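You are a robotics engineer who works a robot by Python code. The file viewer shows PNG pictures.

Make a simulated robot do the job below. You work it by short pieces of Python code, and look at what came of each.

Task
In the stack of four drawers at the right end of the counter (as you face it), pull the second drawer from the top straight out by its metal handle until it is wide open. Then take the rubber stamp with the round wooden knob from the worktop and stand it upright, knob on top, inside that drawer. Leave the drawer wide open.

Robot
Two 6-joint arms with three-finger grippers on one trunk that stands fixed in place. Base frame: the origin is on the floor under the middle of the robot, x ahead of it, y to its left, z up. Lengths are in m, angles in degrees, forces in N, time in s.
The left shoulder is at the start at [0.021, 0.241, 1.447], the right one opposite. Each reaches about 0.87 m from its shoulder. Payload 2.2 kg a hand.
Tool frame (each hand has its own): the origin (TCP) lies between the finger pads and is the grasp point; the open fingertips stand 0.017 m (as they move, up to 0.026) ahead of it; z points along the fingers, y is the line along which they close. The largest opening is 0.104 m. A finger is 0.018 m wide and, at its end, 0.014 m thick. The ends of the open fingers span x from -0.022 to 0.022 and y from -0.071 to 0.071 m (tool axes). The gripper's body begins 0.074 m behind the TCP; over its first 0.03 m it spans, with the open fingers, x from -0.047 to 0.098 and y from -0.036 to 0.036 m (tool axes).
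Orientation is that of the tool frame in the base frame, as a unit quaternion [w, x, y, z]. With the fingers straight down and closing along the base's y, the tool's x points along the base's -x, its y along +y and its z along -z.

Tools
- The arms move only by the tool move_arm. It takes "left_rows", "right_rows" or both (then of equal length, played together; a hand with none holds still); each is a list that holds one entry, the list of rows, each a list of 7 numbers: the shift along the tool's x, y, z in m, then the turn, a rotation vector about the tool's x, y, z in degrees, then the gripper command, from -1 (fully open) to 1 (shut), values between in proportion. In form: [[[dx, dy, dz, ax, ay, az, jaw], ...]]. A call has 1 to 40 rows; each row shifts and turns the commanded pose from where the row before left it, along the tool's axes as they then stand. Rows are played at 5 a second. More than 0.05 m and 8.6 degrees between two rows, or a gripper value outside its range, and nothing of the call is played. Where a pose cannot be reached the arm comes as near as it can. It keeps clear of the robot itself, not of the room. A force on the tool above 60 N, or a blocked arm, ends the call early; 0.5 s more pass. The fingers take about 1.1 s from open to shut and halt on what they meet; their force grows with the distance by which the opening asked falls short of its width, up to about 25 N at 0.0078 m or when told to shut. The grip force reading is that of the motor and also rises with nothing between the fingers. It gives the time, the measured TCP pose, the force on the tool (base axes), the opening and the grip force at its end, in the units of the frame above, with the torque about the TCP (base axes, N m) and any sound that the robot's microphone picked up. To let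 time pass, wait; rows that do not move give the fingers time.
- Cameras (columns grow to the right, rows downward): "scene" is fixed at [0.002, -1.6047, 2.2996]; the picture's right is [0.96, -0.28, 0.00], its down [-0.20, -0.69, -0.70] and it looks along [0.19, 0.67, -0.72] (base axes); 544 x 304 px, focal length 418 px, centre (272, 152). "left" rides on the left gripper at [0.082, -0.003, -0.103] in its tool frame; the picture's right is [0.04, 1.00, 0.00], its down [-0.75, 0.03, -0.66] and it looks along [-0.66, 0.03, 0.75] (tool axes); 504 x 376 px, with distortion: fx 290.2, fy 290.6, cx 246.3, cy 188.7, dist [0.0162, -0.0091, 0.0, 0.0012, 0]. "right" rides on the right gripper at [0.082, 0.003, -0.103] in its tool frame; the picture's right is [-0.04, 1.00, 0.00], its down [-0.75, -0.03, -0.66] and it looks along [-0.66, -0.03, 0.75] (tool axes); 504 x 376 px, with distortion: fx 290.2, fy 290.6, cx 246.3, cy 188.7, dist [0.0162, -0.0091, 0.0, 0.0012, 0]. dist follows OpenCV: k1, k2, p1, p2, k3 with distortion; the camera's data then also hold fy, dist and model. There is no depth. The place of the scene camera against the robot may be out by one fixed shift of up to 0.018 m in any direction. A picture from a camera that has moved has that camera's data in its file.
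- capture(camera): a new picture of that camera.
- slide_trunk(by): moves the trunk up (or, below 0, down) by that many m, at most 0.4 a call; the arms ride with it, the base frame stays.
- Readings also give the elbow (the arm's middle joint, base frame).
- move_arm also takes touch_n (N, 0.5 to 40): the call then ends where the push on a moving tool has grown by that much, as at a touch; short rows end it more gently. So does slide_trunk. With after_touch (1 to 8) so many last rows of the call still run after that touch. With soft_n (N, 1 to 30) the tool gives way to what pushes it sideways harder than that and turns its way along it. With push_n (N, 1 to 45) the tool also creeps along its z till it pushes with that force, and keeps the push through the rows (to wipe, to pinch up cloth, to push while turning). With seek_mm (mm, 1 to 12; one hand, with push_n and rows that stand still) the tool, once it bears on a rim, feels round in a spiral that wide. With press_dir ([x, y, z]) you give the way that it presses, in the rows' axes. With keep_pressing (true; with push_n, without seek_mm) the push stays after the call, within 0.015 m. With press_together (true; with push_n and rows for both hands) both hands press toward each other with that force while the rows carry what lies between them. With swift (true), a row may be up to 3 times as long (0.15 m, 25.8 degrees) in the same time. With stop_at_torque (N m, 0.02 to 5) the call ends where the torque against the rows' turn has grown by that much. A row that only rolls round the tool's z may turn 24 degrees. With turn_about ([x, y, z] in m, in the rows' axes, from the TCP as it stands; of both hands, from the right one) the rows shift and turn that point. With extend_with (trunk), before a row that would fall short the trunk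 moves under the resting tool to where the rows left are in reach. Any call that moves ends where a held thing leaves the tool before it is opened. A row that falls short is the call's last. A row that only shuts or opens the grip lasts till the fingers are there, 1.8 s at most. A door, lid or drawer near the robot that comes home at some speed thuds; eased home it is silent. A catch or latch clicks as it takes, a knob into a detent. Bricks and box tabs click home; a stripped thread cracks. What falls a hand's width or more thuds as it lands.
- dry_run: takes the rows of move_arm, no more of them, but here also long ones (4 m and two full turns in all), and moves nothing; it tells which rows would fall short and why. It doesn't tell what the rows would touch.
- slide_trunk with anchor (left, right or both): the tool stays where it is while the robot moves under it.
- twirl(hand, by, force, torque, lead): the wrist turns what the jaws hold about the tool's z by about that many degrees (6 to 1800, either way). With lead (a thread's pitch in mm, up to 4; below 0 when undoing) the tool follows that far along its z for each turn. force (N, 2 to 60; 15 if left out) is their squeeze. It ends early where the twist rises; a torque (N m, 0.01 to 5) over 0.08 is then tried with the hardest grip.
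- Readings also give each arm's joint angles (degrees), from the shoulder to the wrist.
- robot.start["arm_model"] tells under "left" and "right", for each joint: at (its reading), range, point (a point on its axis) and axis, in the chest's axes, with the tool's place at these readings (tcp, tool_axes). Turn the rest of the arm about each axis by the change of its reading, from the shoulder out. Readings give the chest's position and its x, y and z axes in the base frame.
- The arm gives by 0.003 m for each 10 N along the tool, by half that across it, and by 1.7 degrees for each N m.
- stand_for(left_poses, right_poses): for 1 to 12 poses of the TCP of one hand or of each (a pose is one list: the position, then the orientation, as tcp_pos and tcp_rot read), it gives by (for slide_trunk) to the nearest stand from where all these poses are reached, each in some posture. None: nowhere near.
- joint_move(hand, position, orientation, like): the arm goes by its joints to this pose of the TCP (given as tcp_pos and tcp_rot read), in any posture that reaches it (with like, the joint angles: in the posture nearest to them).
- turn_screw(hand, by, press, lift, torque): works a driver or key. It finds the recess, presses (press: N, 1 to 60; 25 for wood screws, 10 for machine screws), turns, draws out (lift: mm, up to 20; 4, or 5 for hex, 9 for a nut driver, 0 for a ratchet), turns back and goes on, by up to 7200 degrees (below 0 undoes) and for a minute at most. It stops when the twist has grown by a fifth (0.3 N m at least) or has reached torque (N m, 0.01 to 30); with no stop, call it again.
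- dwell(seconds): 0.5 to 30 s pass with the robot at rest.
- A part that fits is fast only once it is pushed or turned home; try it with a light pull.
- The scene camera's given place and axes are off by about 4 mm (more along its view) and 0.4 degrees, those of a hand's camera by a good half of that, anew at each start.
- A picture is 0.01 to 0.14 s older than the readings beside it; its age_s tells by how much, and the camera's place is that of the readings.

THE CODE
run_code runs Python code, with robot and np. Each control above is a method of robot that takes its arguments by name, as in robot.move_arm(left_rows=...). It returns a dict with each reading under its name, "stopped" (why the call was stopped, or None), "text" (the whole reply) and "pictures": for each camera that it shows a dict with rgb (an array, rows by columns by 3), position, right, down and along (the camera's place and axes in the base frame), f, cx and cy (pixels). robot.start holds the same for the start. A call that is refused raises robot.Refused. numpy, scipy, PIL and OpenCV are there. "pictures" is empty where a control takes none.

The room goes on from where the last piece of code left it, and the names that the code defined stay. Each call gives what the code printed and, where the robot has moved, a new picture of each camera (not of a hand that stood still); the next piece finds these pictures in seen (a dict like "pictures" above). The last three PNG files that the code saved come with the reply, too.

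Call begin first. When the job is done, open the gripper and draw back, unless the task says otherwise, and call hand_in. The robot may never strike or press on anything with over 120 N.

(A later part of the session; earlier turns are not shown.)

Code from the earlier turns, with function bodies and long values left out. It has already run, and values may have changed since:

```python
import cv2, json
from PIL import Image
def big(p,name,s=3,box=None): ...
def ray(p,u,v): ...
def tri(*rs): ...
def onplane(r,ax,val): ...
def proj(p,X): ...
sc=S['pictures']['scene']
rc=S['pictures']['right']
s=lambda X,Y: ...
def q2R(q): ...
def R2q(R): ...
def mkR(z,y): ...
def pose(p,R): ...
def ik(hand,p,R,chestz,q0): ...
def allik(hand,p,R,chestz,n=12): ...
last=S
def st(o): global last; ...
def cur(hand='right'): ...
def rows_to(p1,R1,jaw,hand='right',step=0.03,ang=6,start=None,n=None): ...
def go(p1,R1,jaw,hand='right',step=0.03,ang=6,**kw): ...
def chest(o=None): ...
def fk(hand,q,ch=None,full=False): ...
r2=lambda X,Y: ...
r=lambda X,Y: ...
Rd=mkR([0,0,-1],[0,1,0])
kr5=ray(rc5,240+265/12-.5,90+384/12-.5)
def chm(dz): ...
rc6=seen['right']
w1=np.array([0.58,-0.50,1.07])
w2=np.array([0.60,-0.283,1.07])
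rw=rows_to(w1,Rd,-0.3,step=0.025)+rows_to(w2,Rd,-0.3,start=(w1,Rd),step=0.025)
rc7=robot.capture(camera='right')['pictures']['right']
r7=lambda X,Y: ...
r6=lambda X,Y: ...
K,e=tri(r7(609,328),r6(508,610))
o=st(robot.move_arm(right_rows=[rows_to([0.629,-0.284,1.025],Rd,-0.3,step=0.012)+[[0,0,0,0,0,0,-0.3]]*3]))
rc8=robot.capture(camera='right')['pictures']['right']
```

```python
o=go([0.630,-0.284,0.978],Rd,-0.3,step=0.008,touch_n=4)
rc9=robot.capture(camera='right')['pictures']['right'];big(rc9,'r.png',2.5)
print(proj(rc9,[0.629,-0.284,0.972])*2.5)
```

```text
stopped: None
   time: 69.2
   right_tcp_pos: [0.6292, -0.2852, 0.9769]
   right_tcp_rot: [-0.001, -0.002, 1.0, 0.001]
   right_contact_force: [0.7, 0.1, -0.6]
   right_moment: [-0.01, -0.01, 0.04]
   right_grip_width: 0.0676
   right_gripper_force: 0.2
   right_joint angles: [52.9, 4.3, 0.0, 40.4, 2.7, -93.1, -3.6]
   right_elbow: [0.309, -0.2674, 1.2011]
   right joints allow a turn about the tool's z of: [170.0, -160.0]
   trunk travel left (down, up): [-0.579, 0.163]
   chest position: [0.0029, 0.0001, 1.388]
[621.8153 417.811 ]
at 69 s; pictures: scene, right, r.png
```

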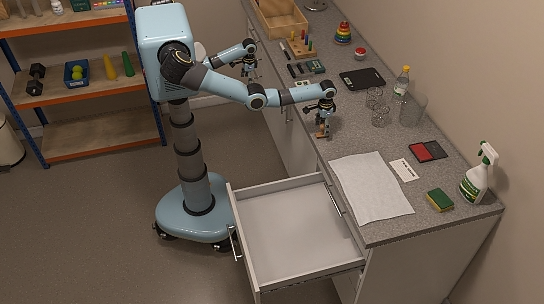

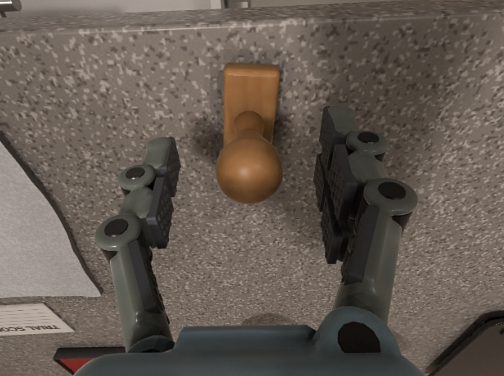

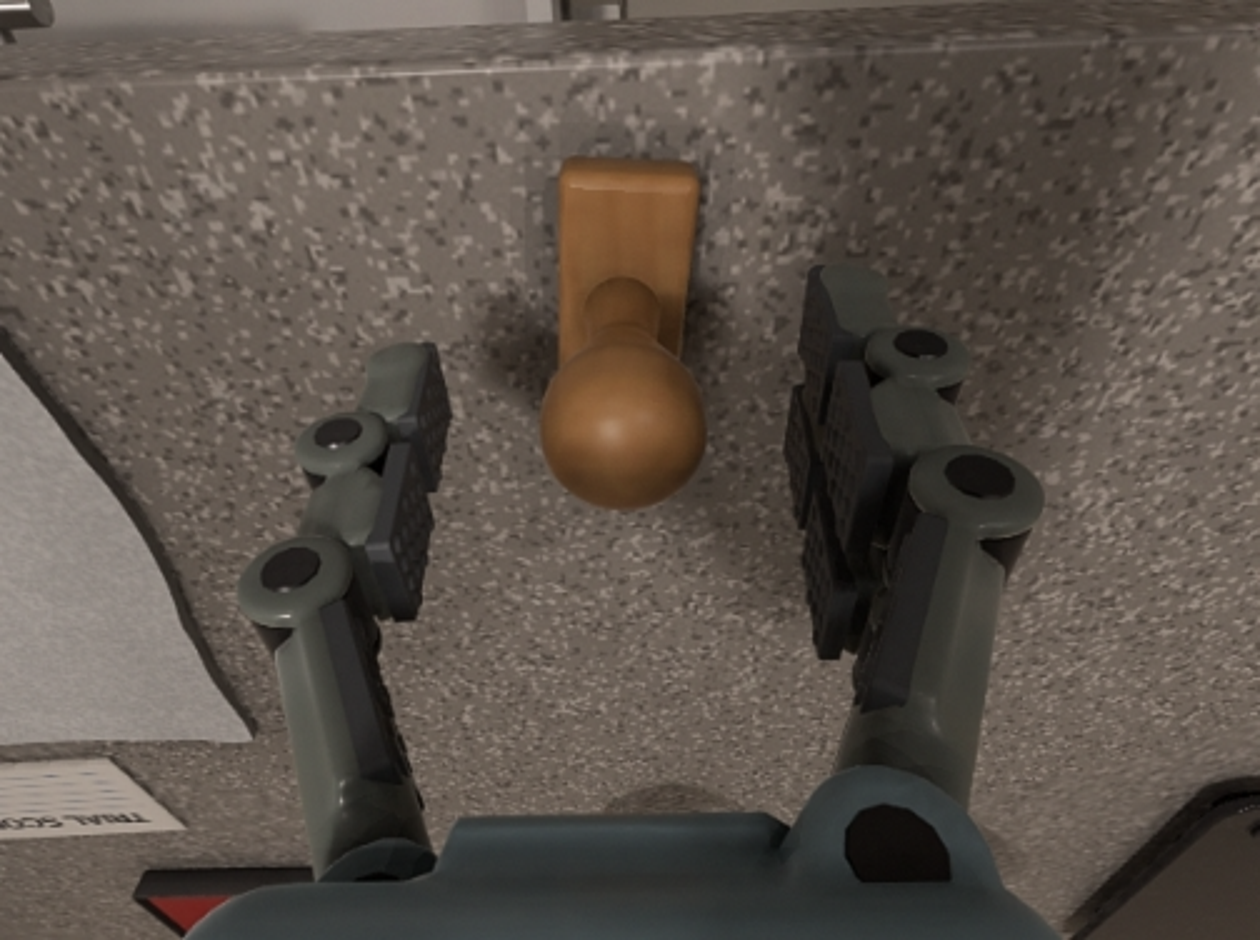

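```python
o=st(robot.move_arm(right_rows=[[[0,0,0,0,0,0,j] for j in (0.0,0.25,0.35,0.42,0.48,0.54,0.58,0.58,0.58)]]))
big(robot.capture(camera='right')['pictures']['right'],'r.png',4,(130,40,390,300))
```

```text
stopped: None
   time: 72.0
   right_tcp_pos: [0.6297, -0.2855, 0.9779]
   right_tcp_rot: [0.001, -0.003, 1.0, -0.001]
   right_contact_force: [0.4, -0.3, 0.6]
   right_mean force: [0.05, -0.11, 0.0]
   right_moment: [-0.01, -0.01, 0.0]
   right_grip_width: 0.0273
   right_gripper_force: 14.2
   right_joint angles: [52.4, 4.2, 0.0, 41.3, 2.5, -93.2, -3.5]
   right_elbow: [0.3103, -0.2643, 1.2026]
   right joints allow a turn about the tool's z of: [170.0, -160.0]
   trunk travel left (down, up): [-0.579, 0.163]
   chest position: [0.0029, 0.0002, 1.388]
at 72 s; pictures: scene, right, r.png
```

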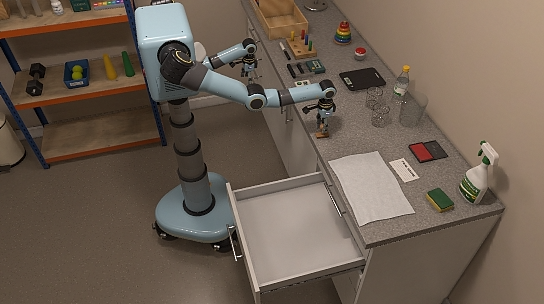

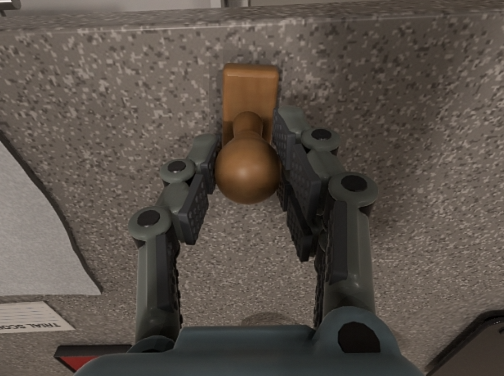

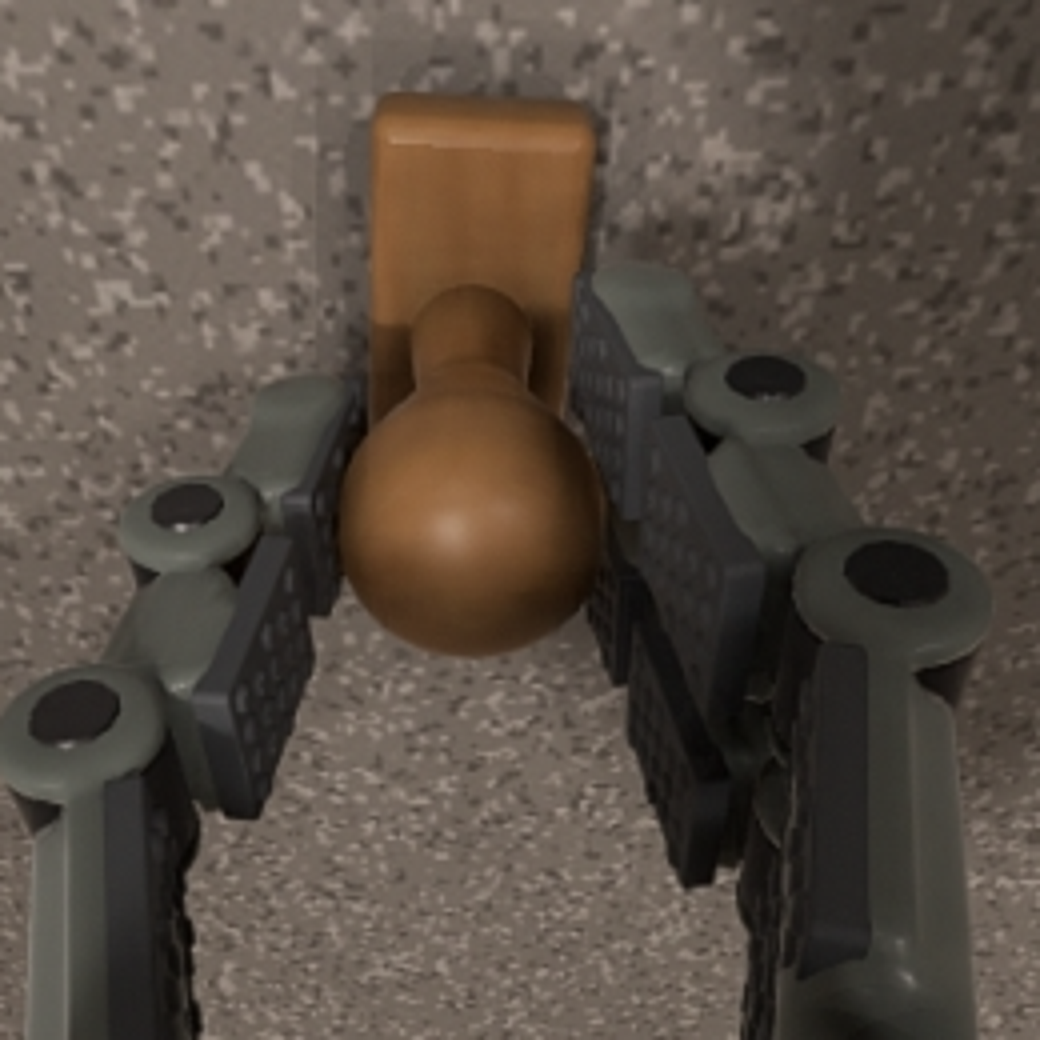

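```python
J=0.58
o=st(robot.move_arm(right_rows=[[[0,0,-0.009,0,0,0,J]]*5]))
a1=np.array([0.56,-0.45,1.02]);a2=np.array([0.40,-0.55,1.0]);a3=np.array([0.36,-0.55,0.85])
rw=rows_to(a1,Rd,J,step=0.02)+rows_to(a2,Rd,J,start=(a1,Rd),step=0.02)+rows_to(a3,Rd,J,start=(a2,Rd),step=0.02)
print(len(rw),robot.dry_run(right_rows=[rw])['text'])
```

```text
stopped: None
   time: 74.0
   right_tcp_pos: [0.629, -0.2842, 1.0216]
   right_tcp_rot: [0.001, -0.003, 1.0, -0.001]
   right_contact_force: [0.2, 0.1, 0.4]
   right_moment: [-0.01, -0.02, -0.02]
   right_grip_width: 0.0273
   right_gripper_force: 14.1
   right_joint angles: [52.8, 4.3, 0.0, 48.6, 2.6, -100.9, -3.2]
   right_elbow: [0.3139, -0.2651, 1.2047]
   right joints allow a turn about the tool's z of: [170.0, -170.0]
   trunk travel left (down, up): [-0.579, 0.163]
   chest position: [0.003, 0.0001, 1.388]
27 every row is in reach
at 74 s; pictures: scene, right
```

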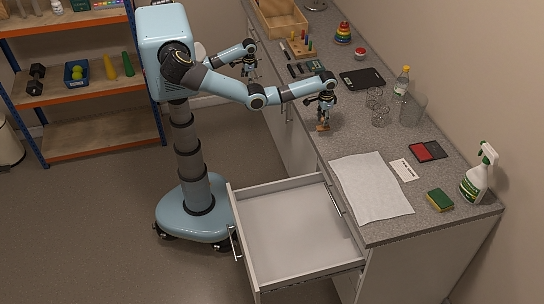

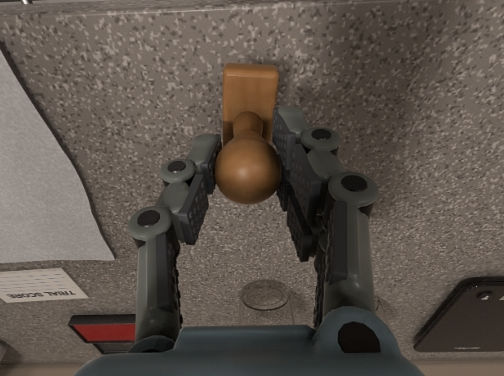

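```python
a3=np.array([0.38,-0.55,0.85])
rw=rows_to(a1,Rd,J,step=0.02)+rows_to(a2,Rd,J,start=(a1,Rd),step=0.02)+rows_to(a3,Rd,J,start=(a2,Rd),step=0.02)
o=st(robot.move_arm(right_rows=[rw+[[0,0,0,0,0,0,J]]*2]))
rc10=robot.capture(camera='right')['pictures']['right'];big(rc10,'r.png',2.5)
```

```text
stopped: None
   time: 80.2
   right_tcp_pos: [0.3779, -0.547, 0.8515]
   right_tcp_rot: [-0.001, 0.001, 1.0, 0.001]
   right_contact_force: [-0.3, -0.6, 0.1]
   right_mean force: [-0.25, -0.06, -0.82]
   right_moment: [-0.01, 0.02, 0.01]
   right_grip_width: 0.0273
   right_gripper_force: 13.5
   right_joint angles: [6.5, 40.4, 0.0, 71.4, 40.7, -82.1, -11.9]
   right_elbow: [0.0815, -0.4629, 1.1337]
   right joints allow a turn about the tool's z of: [180.0, -160.0]
   trunk travel left (down, up): [-0.579, 0.163]
   chest position: [0.0028, -0.0001, 1.388]
at 80 s; pictures: scene, right, r.png
```

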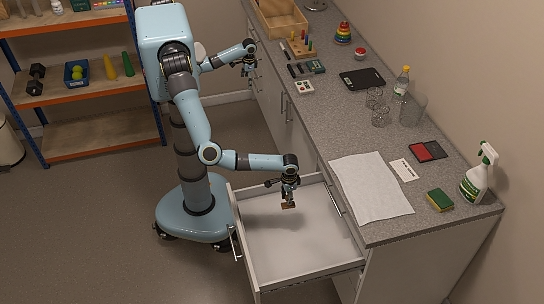

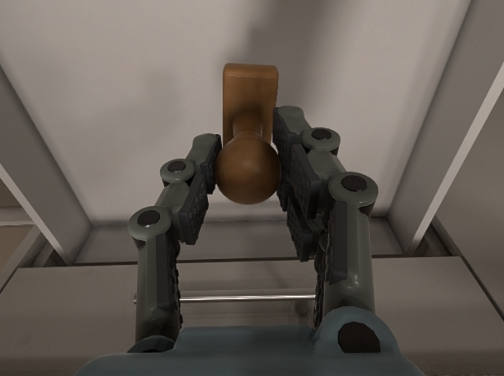

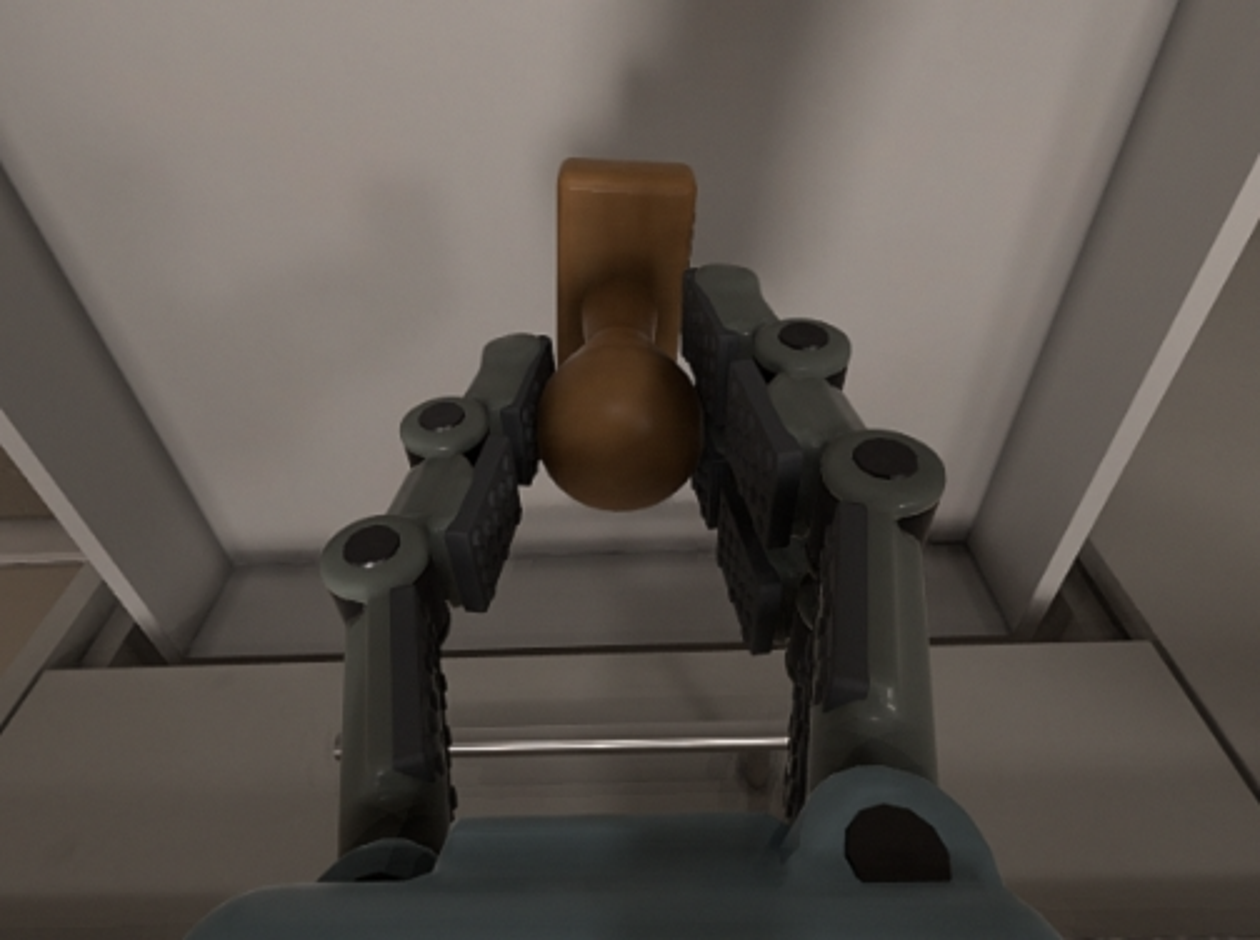

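```python
r10=lambda X,Y:ray(rc10,X/2.5-0.5,Y/2.5-0.5)
for z in (0.59,0.60,0.61,0.62): print(z,onplane(r10(232,563),2,z),onplane(r10(968,543),2,z),'| far view',onplane(ray(rc6,125,129),2,z),onplane(ray(rc6,341,105),2,z))
o=st(robot.slide_trunk(by=-0.1));print(o['left_tcp_pos'])
print(robot.dry_run(right_rows=[rows_to([0.38,-0.55,0.64],Rd,J)])['text'])
```

```text
0.59 [ 0.6873 -0.8452  0.59  ] [ 0.6906 -0.306   0.59  ] | far view [ 0.6624 -0.8364  0.59  ] [ 0.6226 -0.3201  0.59  ]
0.6 [ 0.6766 -0.8369  0.6   ] [ 0.6798 -0.3125  0.6   ] | far view [ 0.6569 -0.8315  0.6   ] [ 0.6178 -0.3234  0.6   ]
0.61 [ 0.666  -0.8286  0.61  ] [ 0.669 -0.319  0.61 ] | far view [ 0.6514 -0.8265  0.61  ] [ 0.6129 -0.3266  0.61  ]
0.62 [ 0.6553 -0.8203  0.62  ] [ 0.6582 -0.3255  0.62  ] | far view [ 0.646  -0.8216  0.62  ] [ 0.6081 -0.3299  0.62  ]
stopped: None
   time: 82.0
   right_tcp_pos: [0.3793, -0.5499, 0.7539]
   right_tcp_rot: [-0.001, 0.001, 1.0, 0.001]
   right_contact_force: [-0.2, -0.5, -0.7]
   right_moment: [0.02, 0.02, 0.0]
   right_grip_width: 0.0273
   right_gripper_force: 14.1
   right_joint angles: [6.7, 41.0, 0.0, 72.1, 41.4, -81.9, -11.6]
   right_elbow: [0.0821, -0.4673, 1.0317]
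   trunk travel left (down, up): [-0.479, 0.263]
   chest position: [0.0074, -0.0007, 1.2889]
[0.3929, 0.2519, 0.8106]
every row is in reach
at 82 s; pictures: scene, right, left
```

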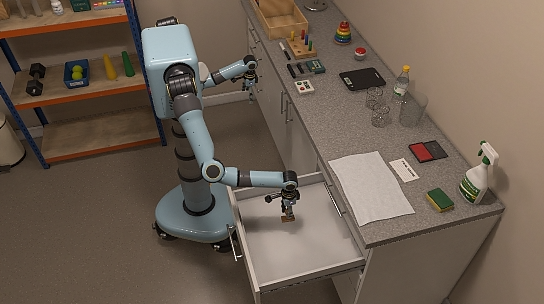

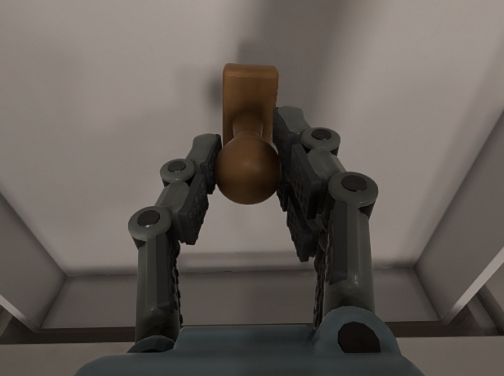

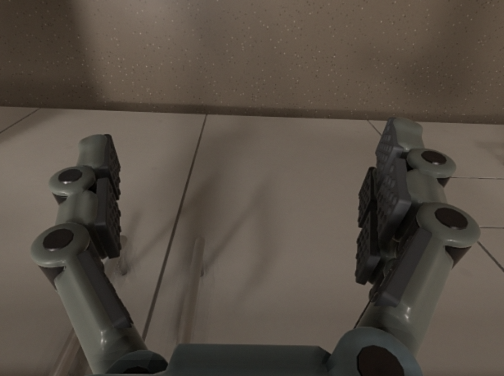

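```python
rc11=seen['right']
print(tri(r10(232,563),ray(rc11,67,275)),tri(r10(968,543),ray(rc11,414,267)))
o=st(robot.move_arm(right_rows=[[[0,0,0.005,0,0,0,J]]*8],touch_n=3))
if o['stopped'] is None:
    o=st(robot.move_arm(right_rows=[[[0,0,0.0015,0,0,0,J]]*36],touch_n=2.5))
o=st(robot.dwell(seconds=0.6))
big(robot.capture(camera='right')['pictures']['right'],'r.png',4,(130,40,390,300))
```

```text
(array([ 0.6595, -0.8224,  0.6165]), [0.0009, 0.0009]) (array([ 0.6599, -0.3239,  0.6182]), [0.0005, 0.0005])
stopped: None
   time: 83.9
   right_tcp_pos: [0.3803, -0.5495, 0.7123]
   right_tcp_rot: [-0.001, 0.001, 1.0, 0.001]
   right_contact_force: [0.7, 0.3, -0.6]
   right_moment: [-0.02, -0.01, 0.0]
   right_grip_width: 0.0273
   right_gripper_force: 14.1
   right_joint angles: [9.5, 37.0, 0.0, 63.2, 37.8, -76.8, -16.0]
   right_elbow: [0.094, -0.4474, 1.0225]
   right joints allow a turn about the tool's z of: [180.0, -150.0]
   trunk travel left (down, up): [-0.479, 0.263]
   chest position: [0.0075, -0.0009, 1.2888]
stopped: stopped in row 20 (right hand): the force on the tool changed by as much as was asked; the commanded pose now lies on the row's line, as far along as the tool got
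   time: 88.5
   right_tcp_pos: [0.3794, -0.5489, 0.6841]
   right_tcp_rot: [-0.001, 0.001, 1.0, 0.001]
   right_contact_force: [0.2, -0.8, 0.0]
   right_moment: [-0.01, 0.03, -0.02]
   right_grip_width: 0.0273
   right_gripper_force: 14.5
   right_joint angles: [11.9, 34.4, 0.0, 56.1, 35.7, -72.7, -19.1]
   right_elbow: [0.1067, -0.4328, 1.015]
   right joints allow a turn about the tool's z of: [190.0, -150.0]
   trunk travel left (down, up): [-0.481, 0.261]
   chest position: [0.0074, -0.0007, 1.2888]
   stopped in row 20 (right hand): the force on the tool changed by as much as was asked; the commanded pose now lies on the row's line, as far along as the tool got
stopped: None
   time: 89.1
   right_tcp_pos: [0.3796, -0.5489, 0.6841]
   right_tcp_rot: [-0.001, 0.001, 1.0, 0.001]
   right_contact_force: [-0.7, -0.1, 0.1]
   right_mean force: [0.21, 0.25, -0.23]
   right_moment: [-0.05, 0.01, 0.01]
   right_grip_width: 0.0273
   right_gripper_force: 14.4
   right_joint angles: [12.0, 34.4, 0.0, 56.1, 35.7, -72.7, -19.1]
   right_elbow: [0.1067, -0.4328, 1.015]
   trunk travel left (down, up): [-0.481, 0.261]
   chest position: [0.0075, -0.0008, 1.2888]
at 89 s; pictures: scene, right, r.png
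```

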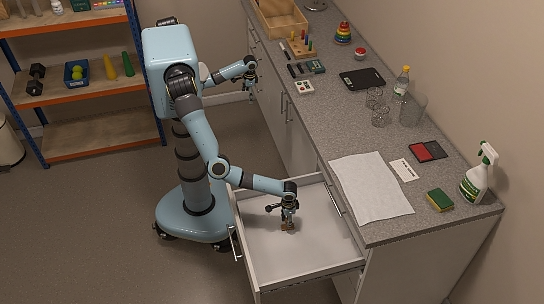

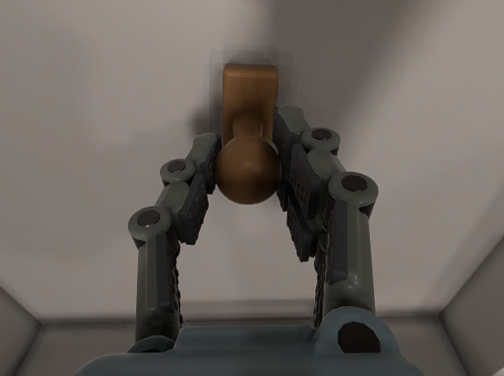

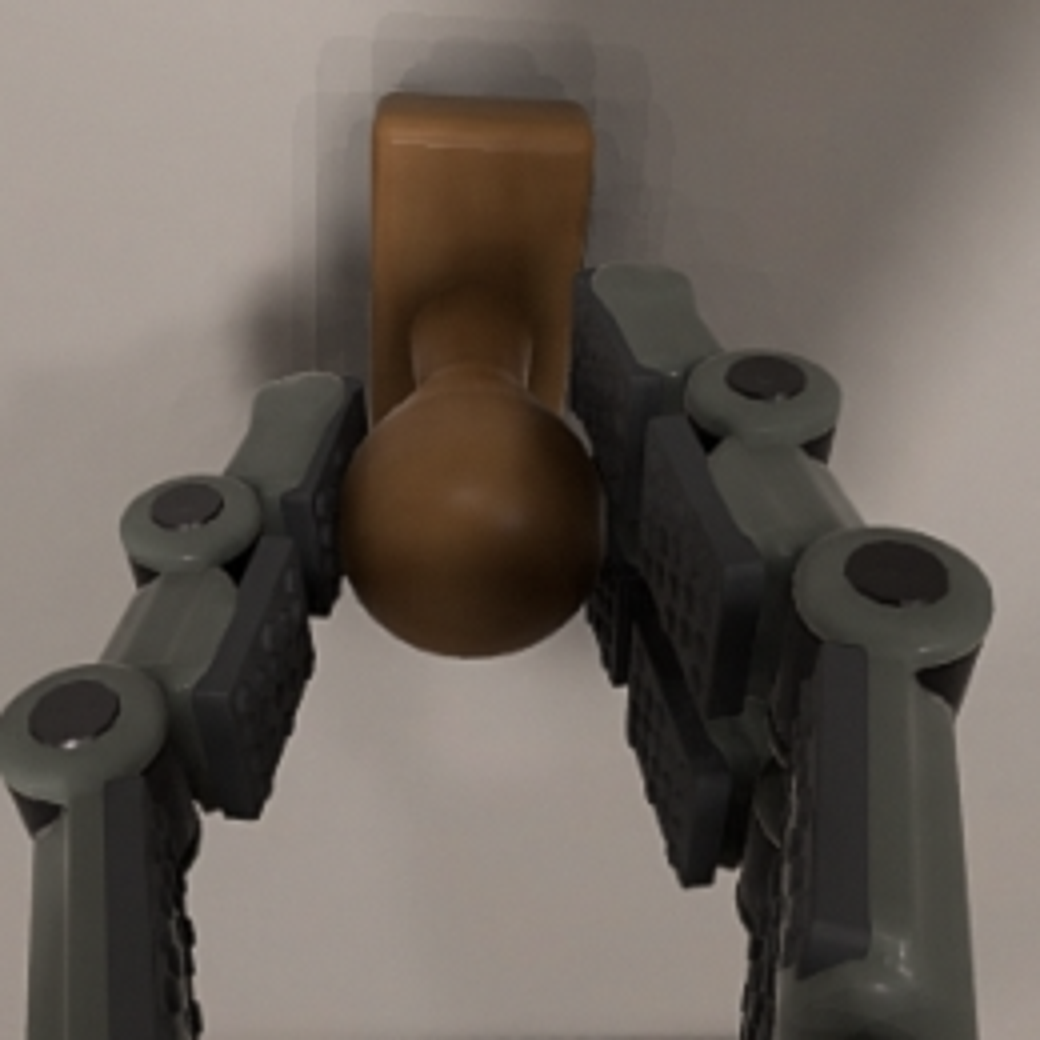

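```python
o=st(robot.move_arm(right_rows=[[[0,0,0,0,0,0,j] for j in (0.52,0.46,0.40,0.3,0.1,-0.2,-0.5,-0.5)]]))
big(robot.capture(camera='right')['pictures']['right'],'r0.png',3,(100,20,420,300))
o=st(robot.move_arm(right_rows=[[[0,0,-0.01,0,0,0,-0.5]]*5+[[0,0,-0.02,0,0,0,-0.5]]*4]))
```

```text
stopped: None
   time: 91.7
   right_tcp_pos: [0.3791, -0.5492, 0.6838]
   right_tcp_rot: [-0.002, 0.001, 1.0, 0.001]
   right_contact_force: [0.3, 0.4, -0.3]
   right_mean force: [0.02, 0.28, -0.05]
   right_moment: [-0.02, 0.0, 0.0]
   right_grip_width: 0.0784
   right_gripper_force: 0.0
   right_joint angles: [12.0, 34.4, 0.0, 55.9, 35.7, -72.7, -19.2]
   right_elbow: [0.1067, -0.4328, 1.015]
   right joints allow a turn about the tool's z of: [190.0, -150.0]
   trunk travel left (down, up): [-0.481, 0.261]
   chest position: [0.0074, -0.0008, 1.2888]
stopped: None
   time: 94.6
   right_tcp_pos: [0.3788, -0.5488, 0.8136]
   right_tcp_rot: [-0.001, 0.001, 1.0, 0.0]
   right_contact_force: [0.5, 0.1, 0.1]
   right_moment: [0.01, 0.03, -0.02]
   right_grip_width: 0.0784
   right_gripper_force: 0.0
   right_joint angles: [4.2, 47.8, 0.0, 82.2, 47.7, -87.8, -5.6]
   right_elbow: [0.0673, -0.4927, 1.0605]
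   right joints allow a turn about the tool's z of: [170.0, -160.0]
   trunk travel left (down, up): [-0.481, 0.261]
   chest position: [0.0074, -0.0008, 1.2888]
at 95 s; pictures: scene, right, r0.png
```

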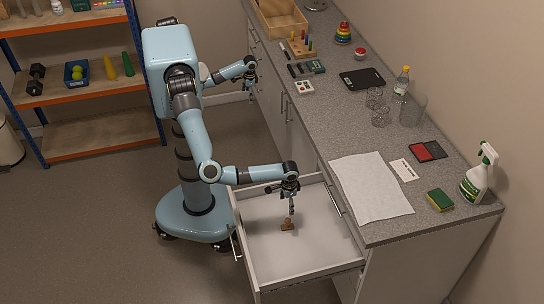

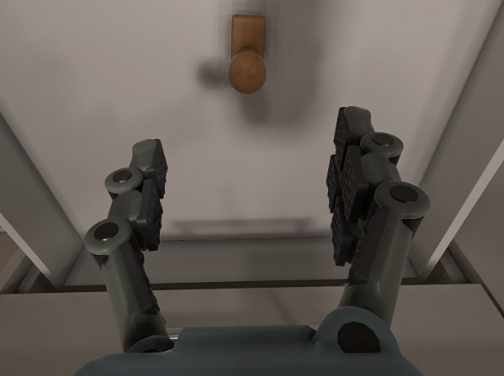

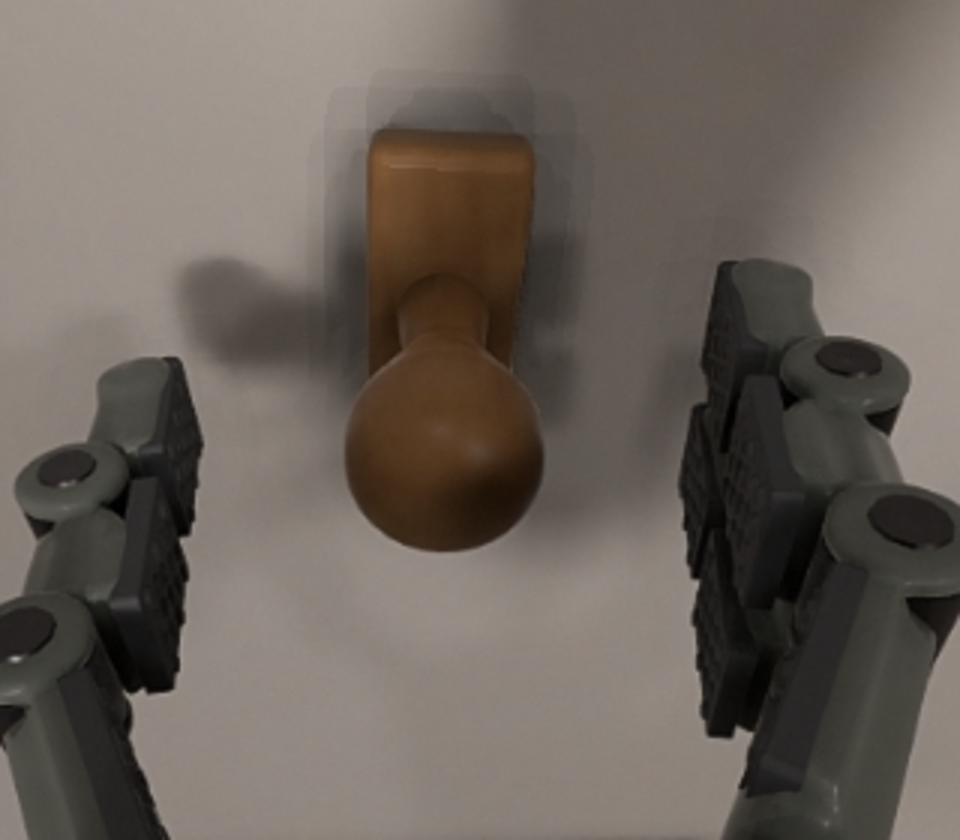

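```python
o=st(robot.slide_trunk(by=0.16))
o=go([0.355,-0.52,1.14],Rd,-1)
o=st(robot.dwell(seconds=2))
f=robot.capture(camera='scene')['pictures']['scene']
big(f,'s.png',3.5,(200,0,544,304))
d=np.abs(cv2.GaussianBlur(np.asarray(f['rgb']).astype(np.float32),(3,3),0)-cv2.GaussianBlur(np.asarray(sc['rgb']).astype(np.float32),(3,3),0)).max(2)
Image.fromarray(np.clip(d*4,0,255).astype(np.uint8)).resize((1088,608)).save('d.png')
```

```text
stopped: None
   time: 97.1
   right_tcp_pos: [0.3793, -0.5506, 0.9741]
   right_tcp_rot: [-0.001, 0.001, 1.0, 0.0]
   right_contact_force: [0.0, -0.5, 0.1]
   right_moment: [-0.01, 0.0, 0.01]
   right_grip_width: 0.0784
   right_gripper_force: 0.0
   right_joint angles: [4.5, 46.9, 0.0, 81.1, 46.7, -88.4, -6.3]
   right_elbow: [0.0702, -0.4901, 1.2188]
   trunk travel left (down, up): [-0.641, 0.101]
   chest position: [0.0009, 0.0003, 1.4484]
stopped: None
   time: 98.9
   right_tcp_pos: [0.3548, -0.5202, 1.1396]
   right_tcp_rot: [0.0, 0.001, 1.0, -0.001]
   right_contact_force: [1.1, -0.1, 0.1]
   right_moment: [0.04, 0.01, 0.0]
   right_grip_width: 0.104
   right_gripper_force: 0.1
   right_joint angles: [-7.3, 79.2, 0.0, 106.2, 77.4, -85.8, 16.2]
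   right_elbow: [0.0415, -0.5783, 1.3799]
   right joints allow a turn about the tool's z of: [150.0, -180.0]
   trunk travel left (down, up): [-0.641, 0.101]
   chest position: [0.001, 0.0003, 1.4485]
stopped: None
   time: 100.9
   right_tcp_pos: [0.3553, -0.5212, 1.139]
   right_tcp_rot: [0.0, 0.001, 1.0, 0.001]
   right_contact_force: [0.5, -0.3, 0.2]
   right_mean force: [0.16, 0.1, -0.01]
   right_moment: [0.02, 0.02, 0.01]
   right_grip_width: 0.104
   right_gripper_force: 0.1
   right_joint angles: [-7.3, 79.3, 0.0, 106.1, 77.7, -85.8, 16.1]
   right_elbow: [0.0404, -0.5788, 1.3833]
   trunk travel left (down, up): [-0.641, 0.101]
   chest position: [0.0007, 0.0005, 1.4485]
at 101 s; pictures: scene, right, left, s.png, d.png
```

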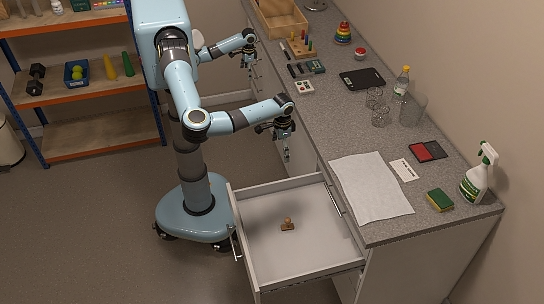

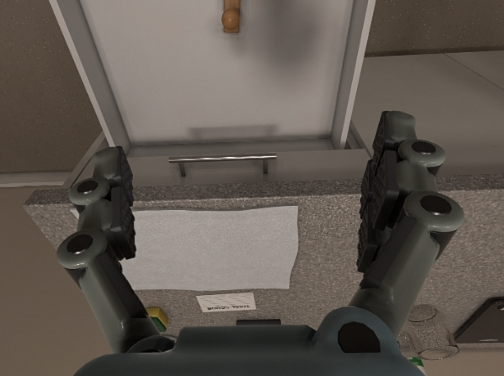

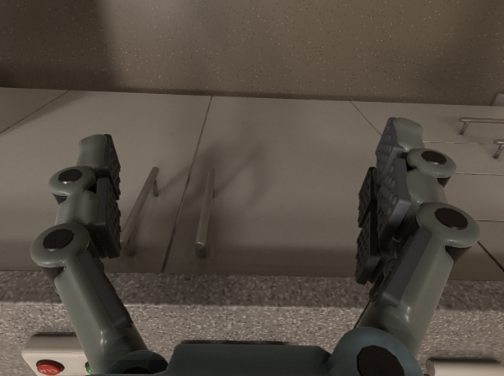

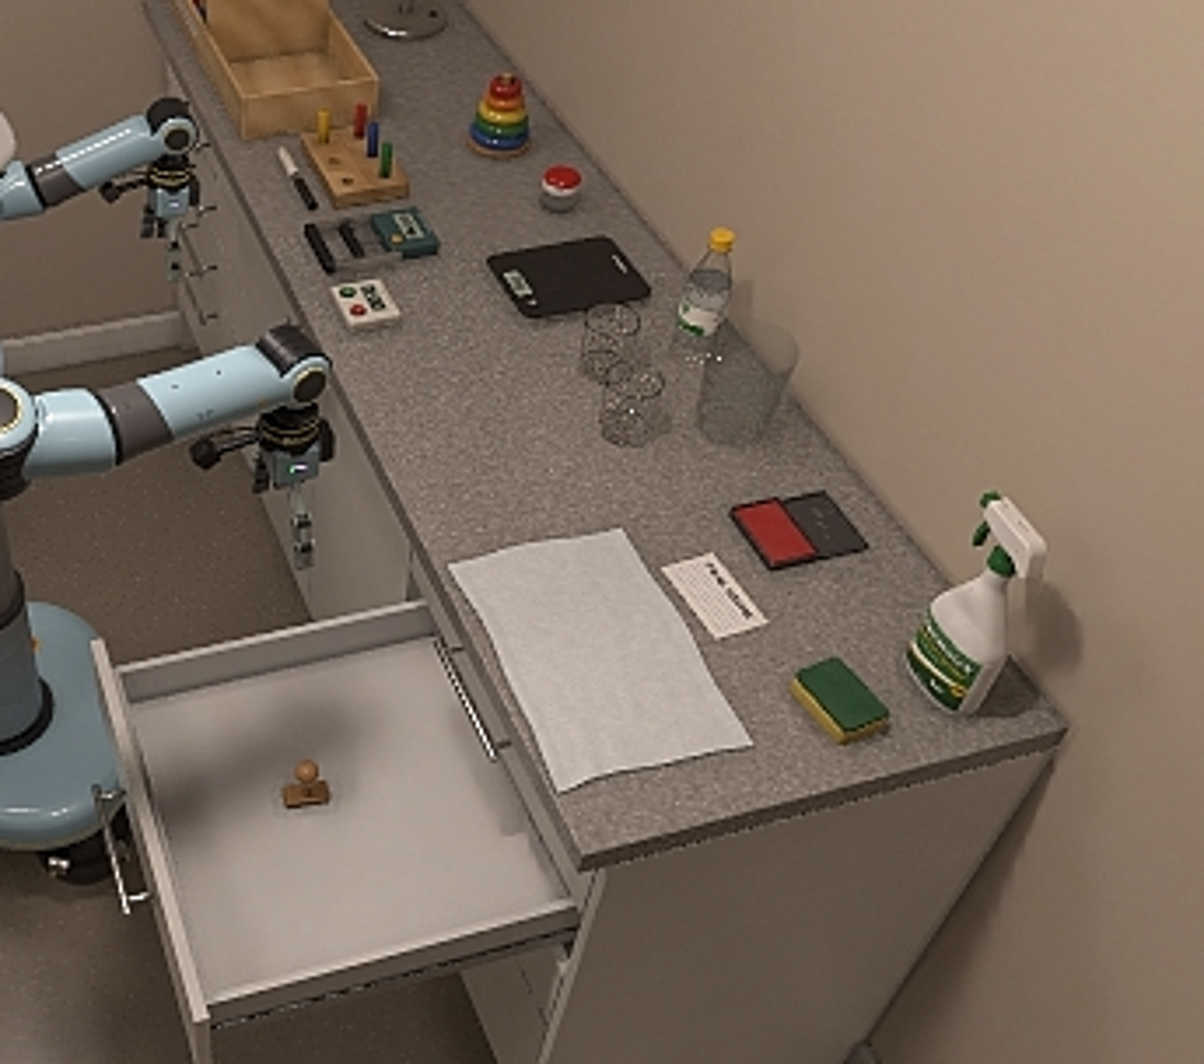

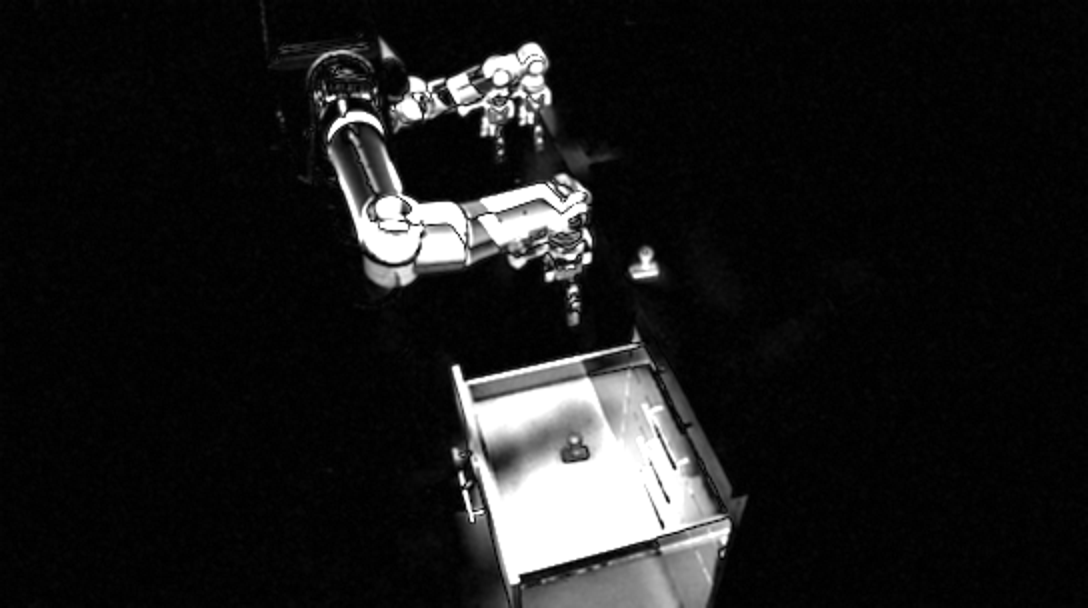

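Request:
hand_in()

```text
Handed in.
```

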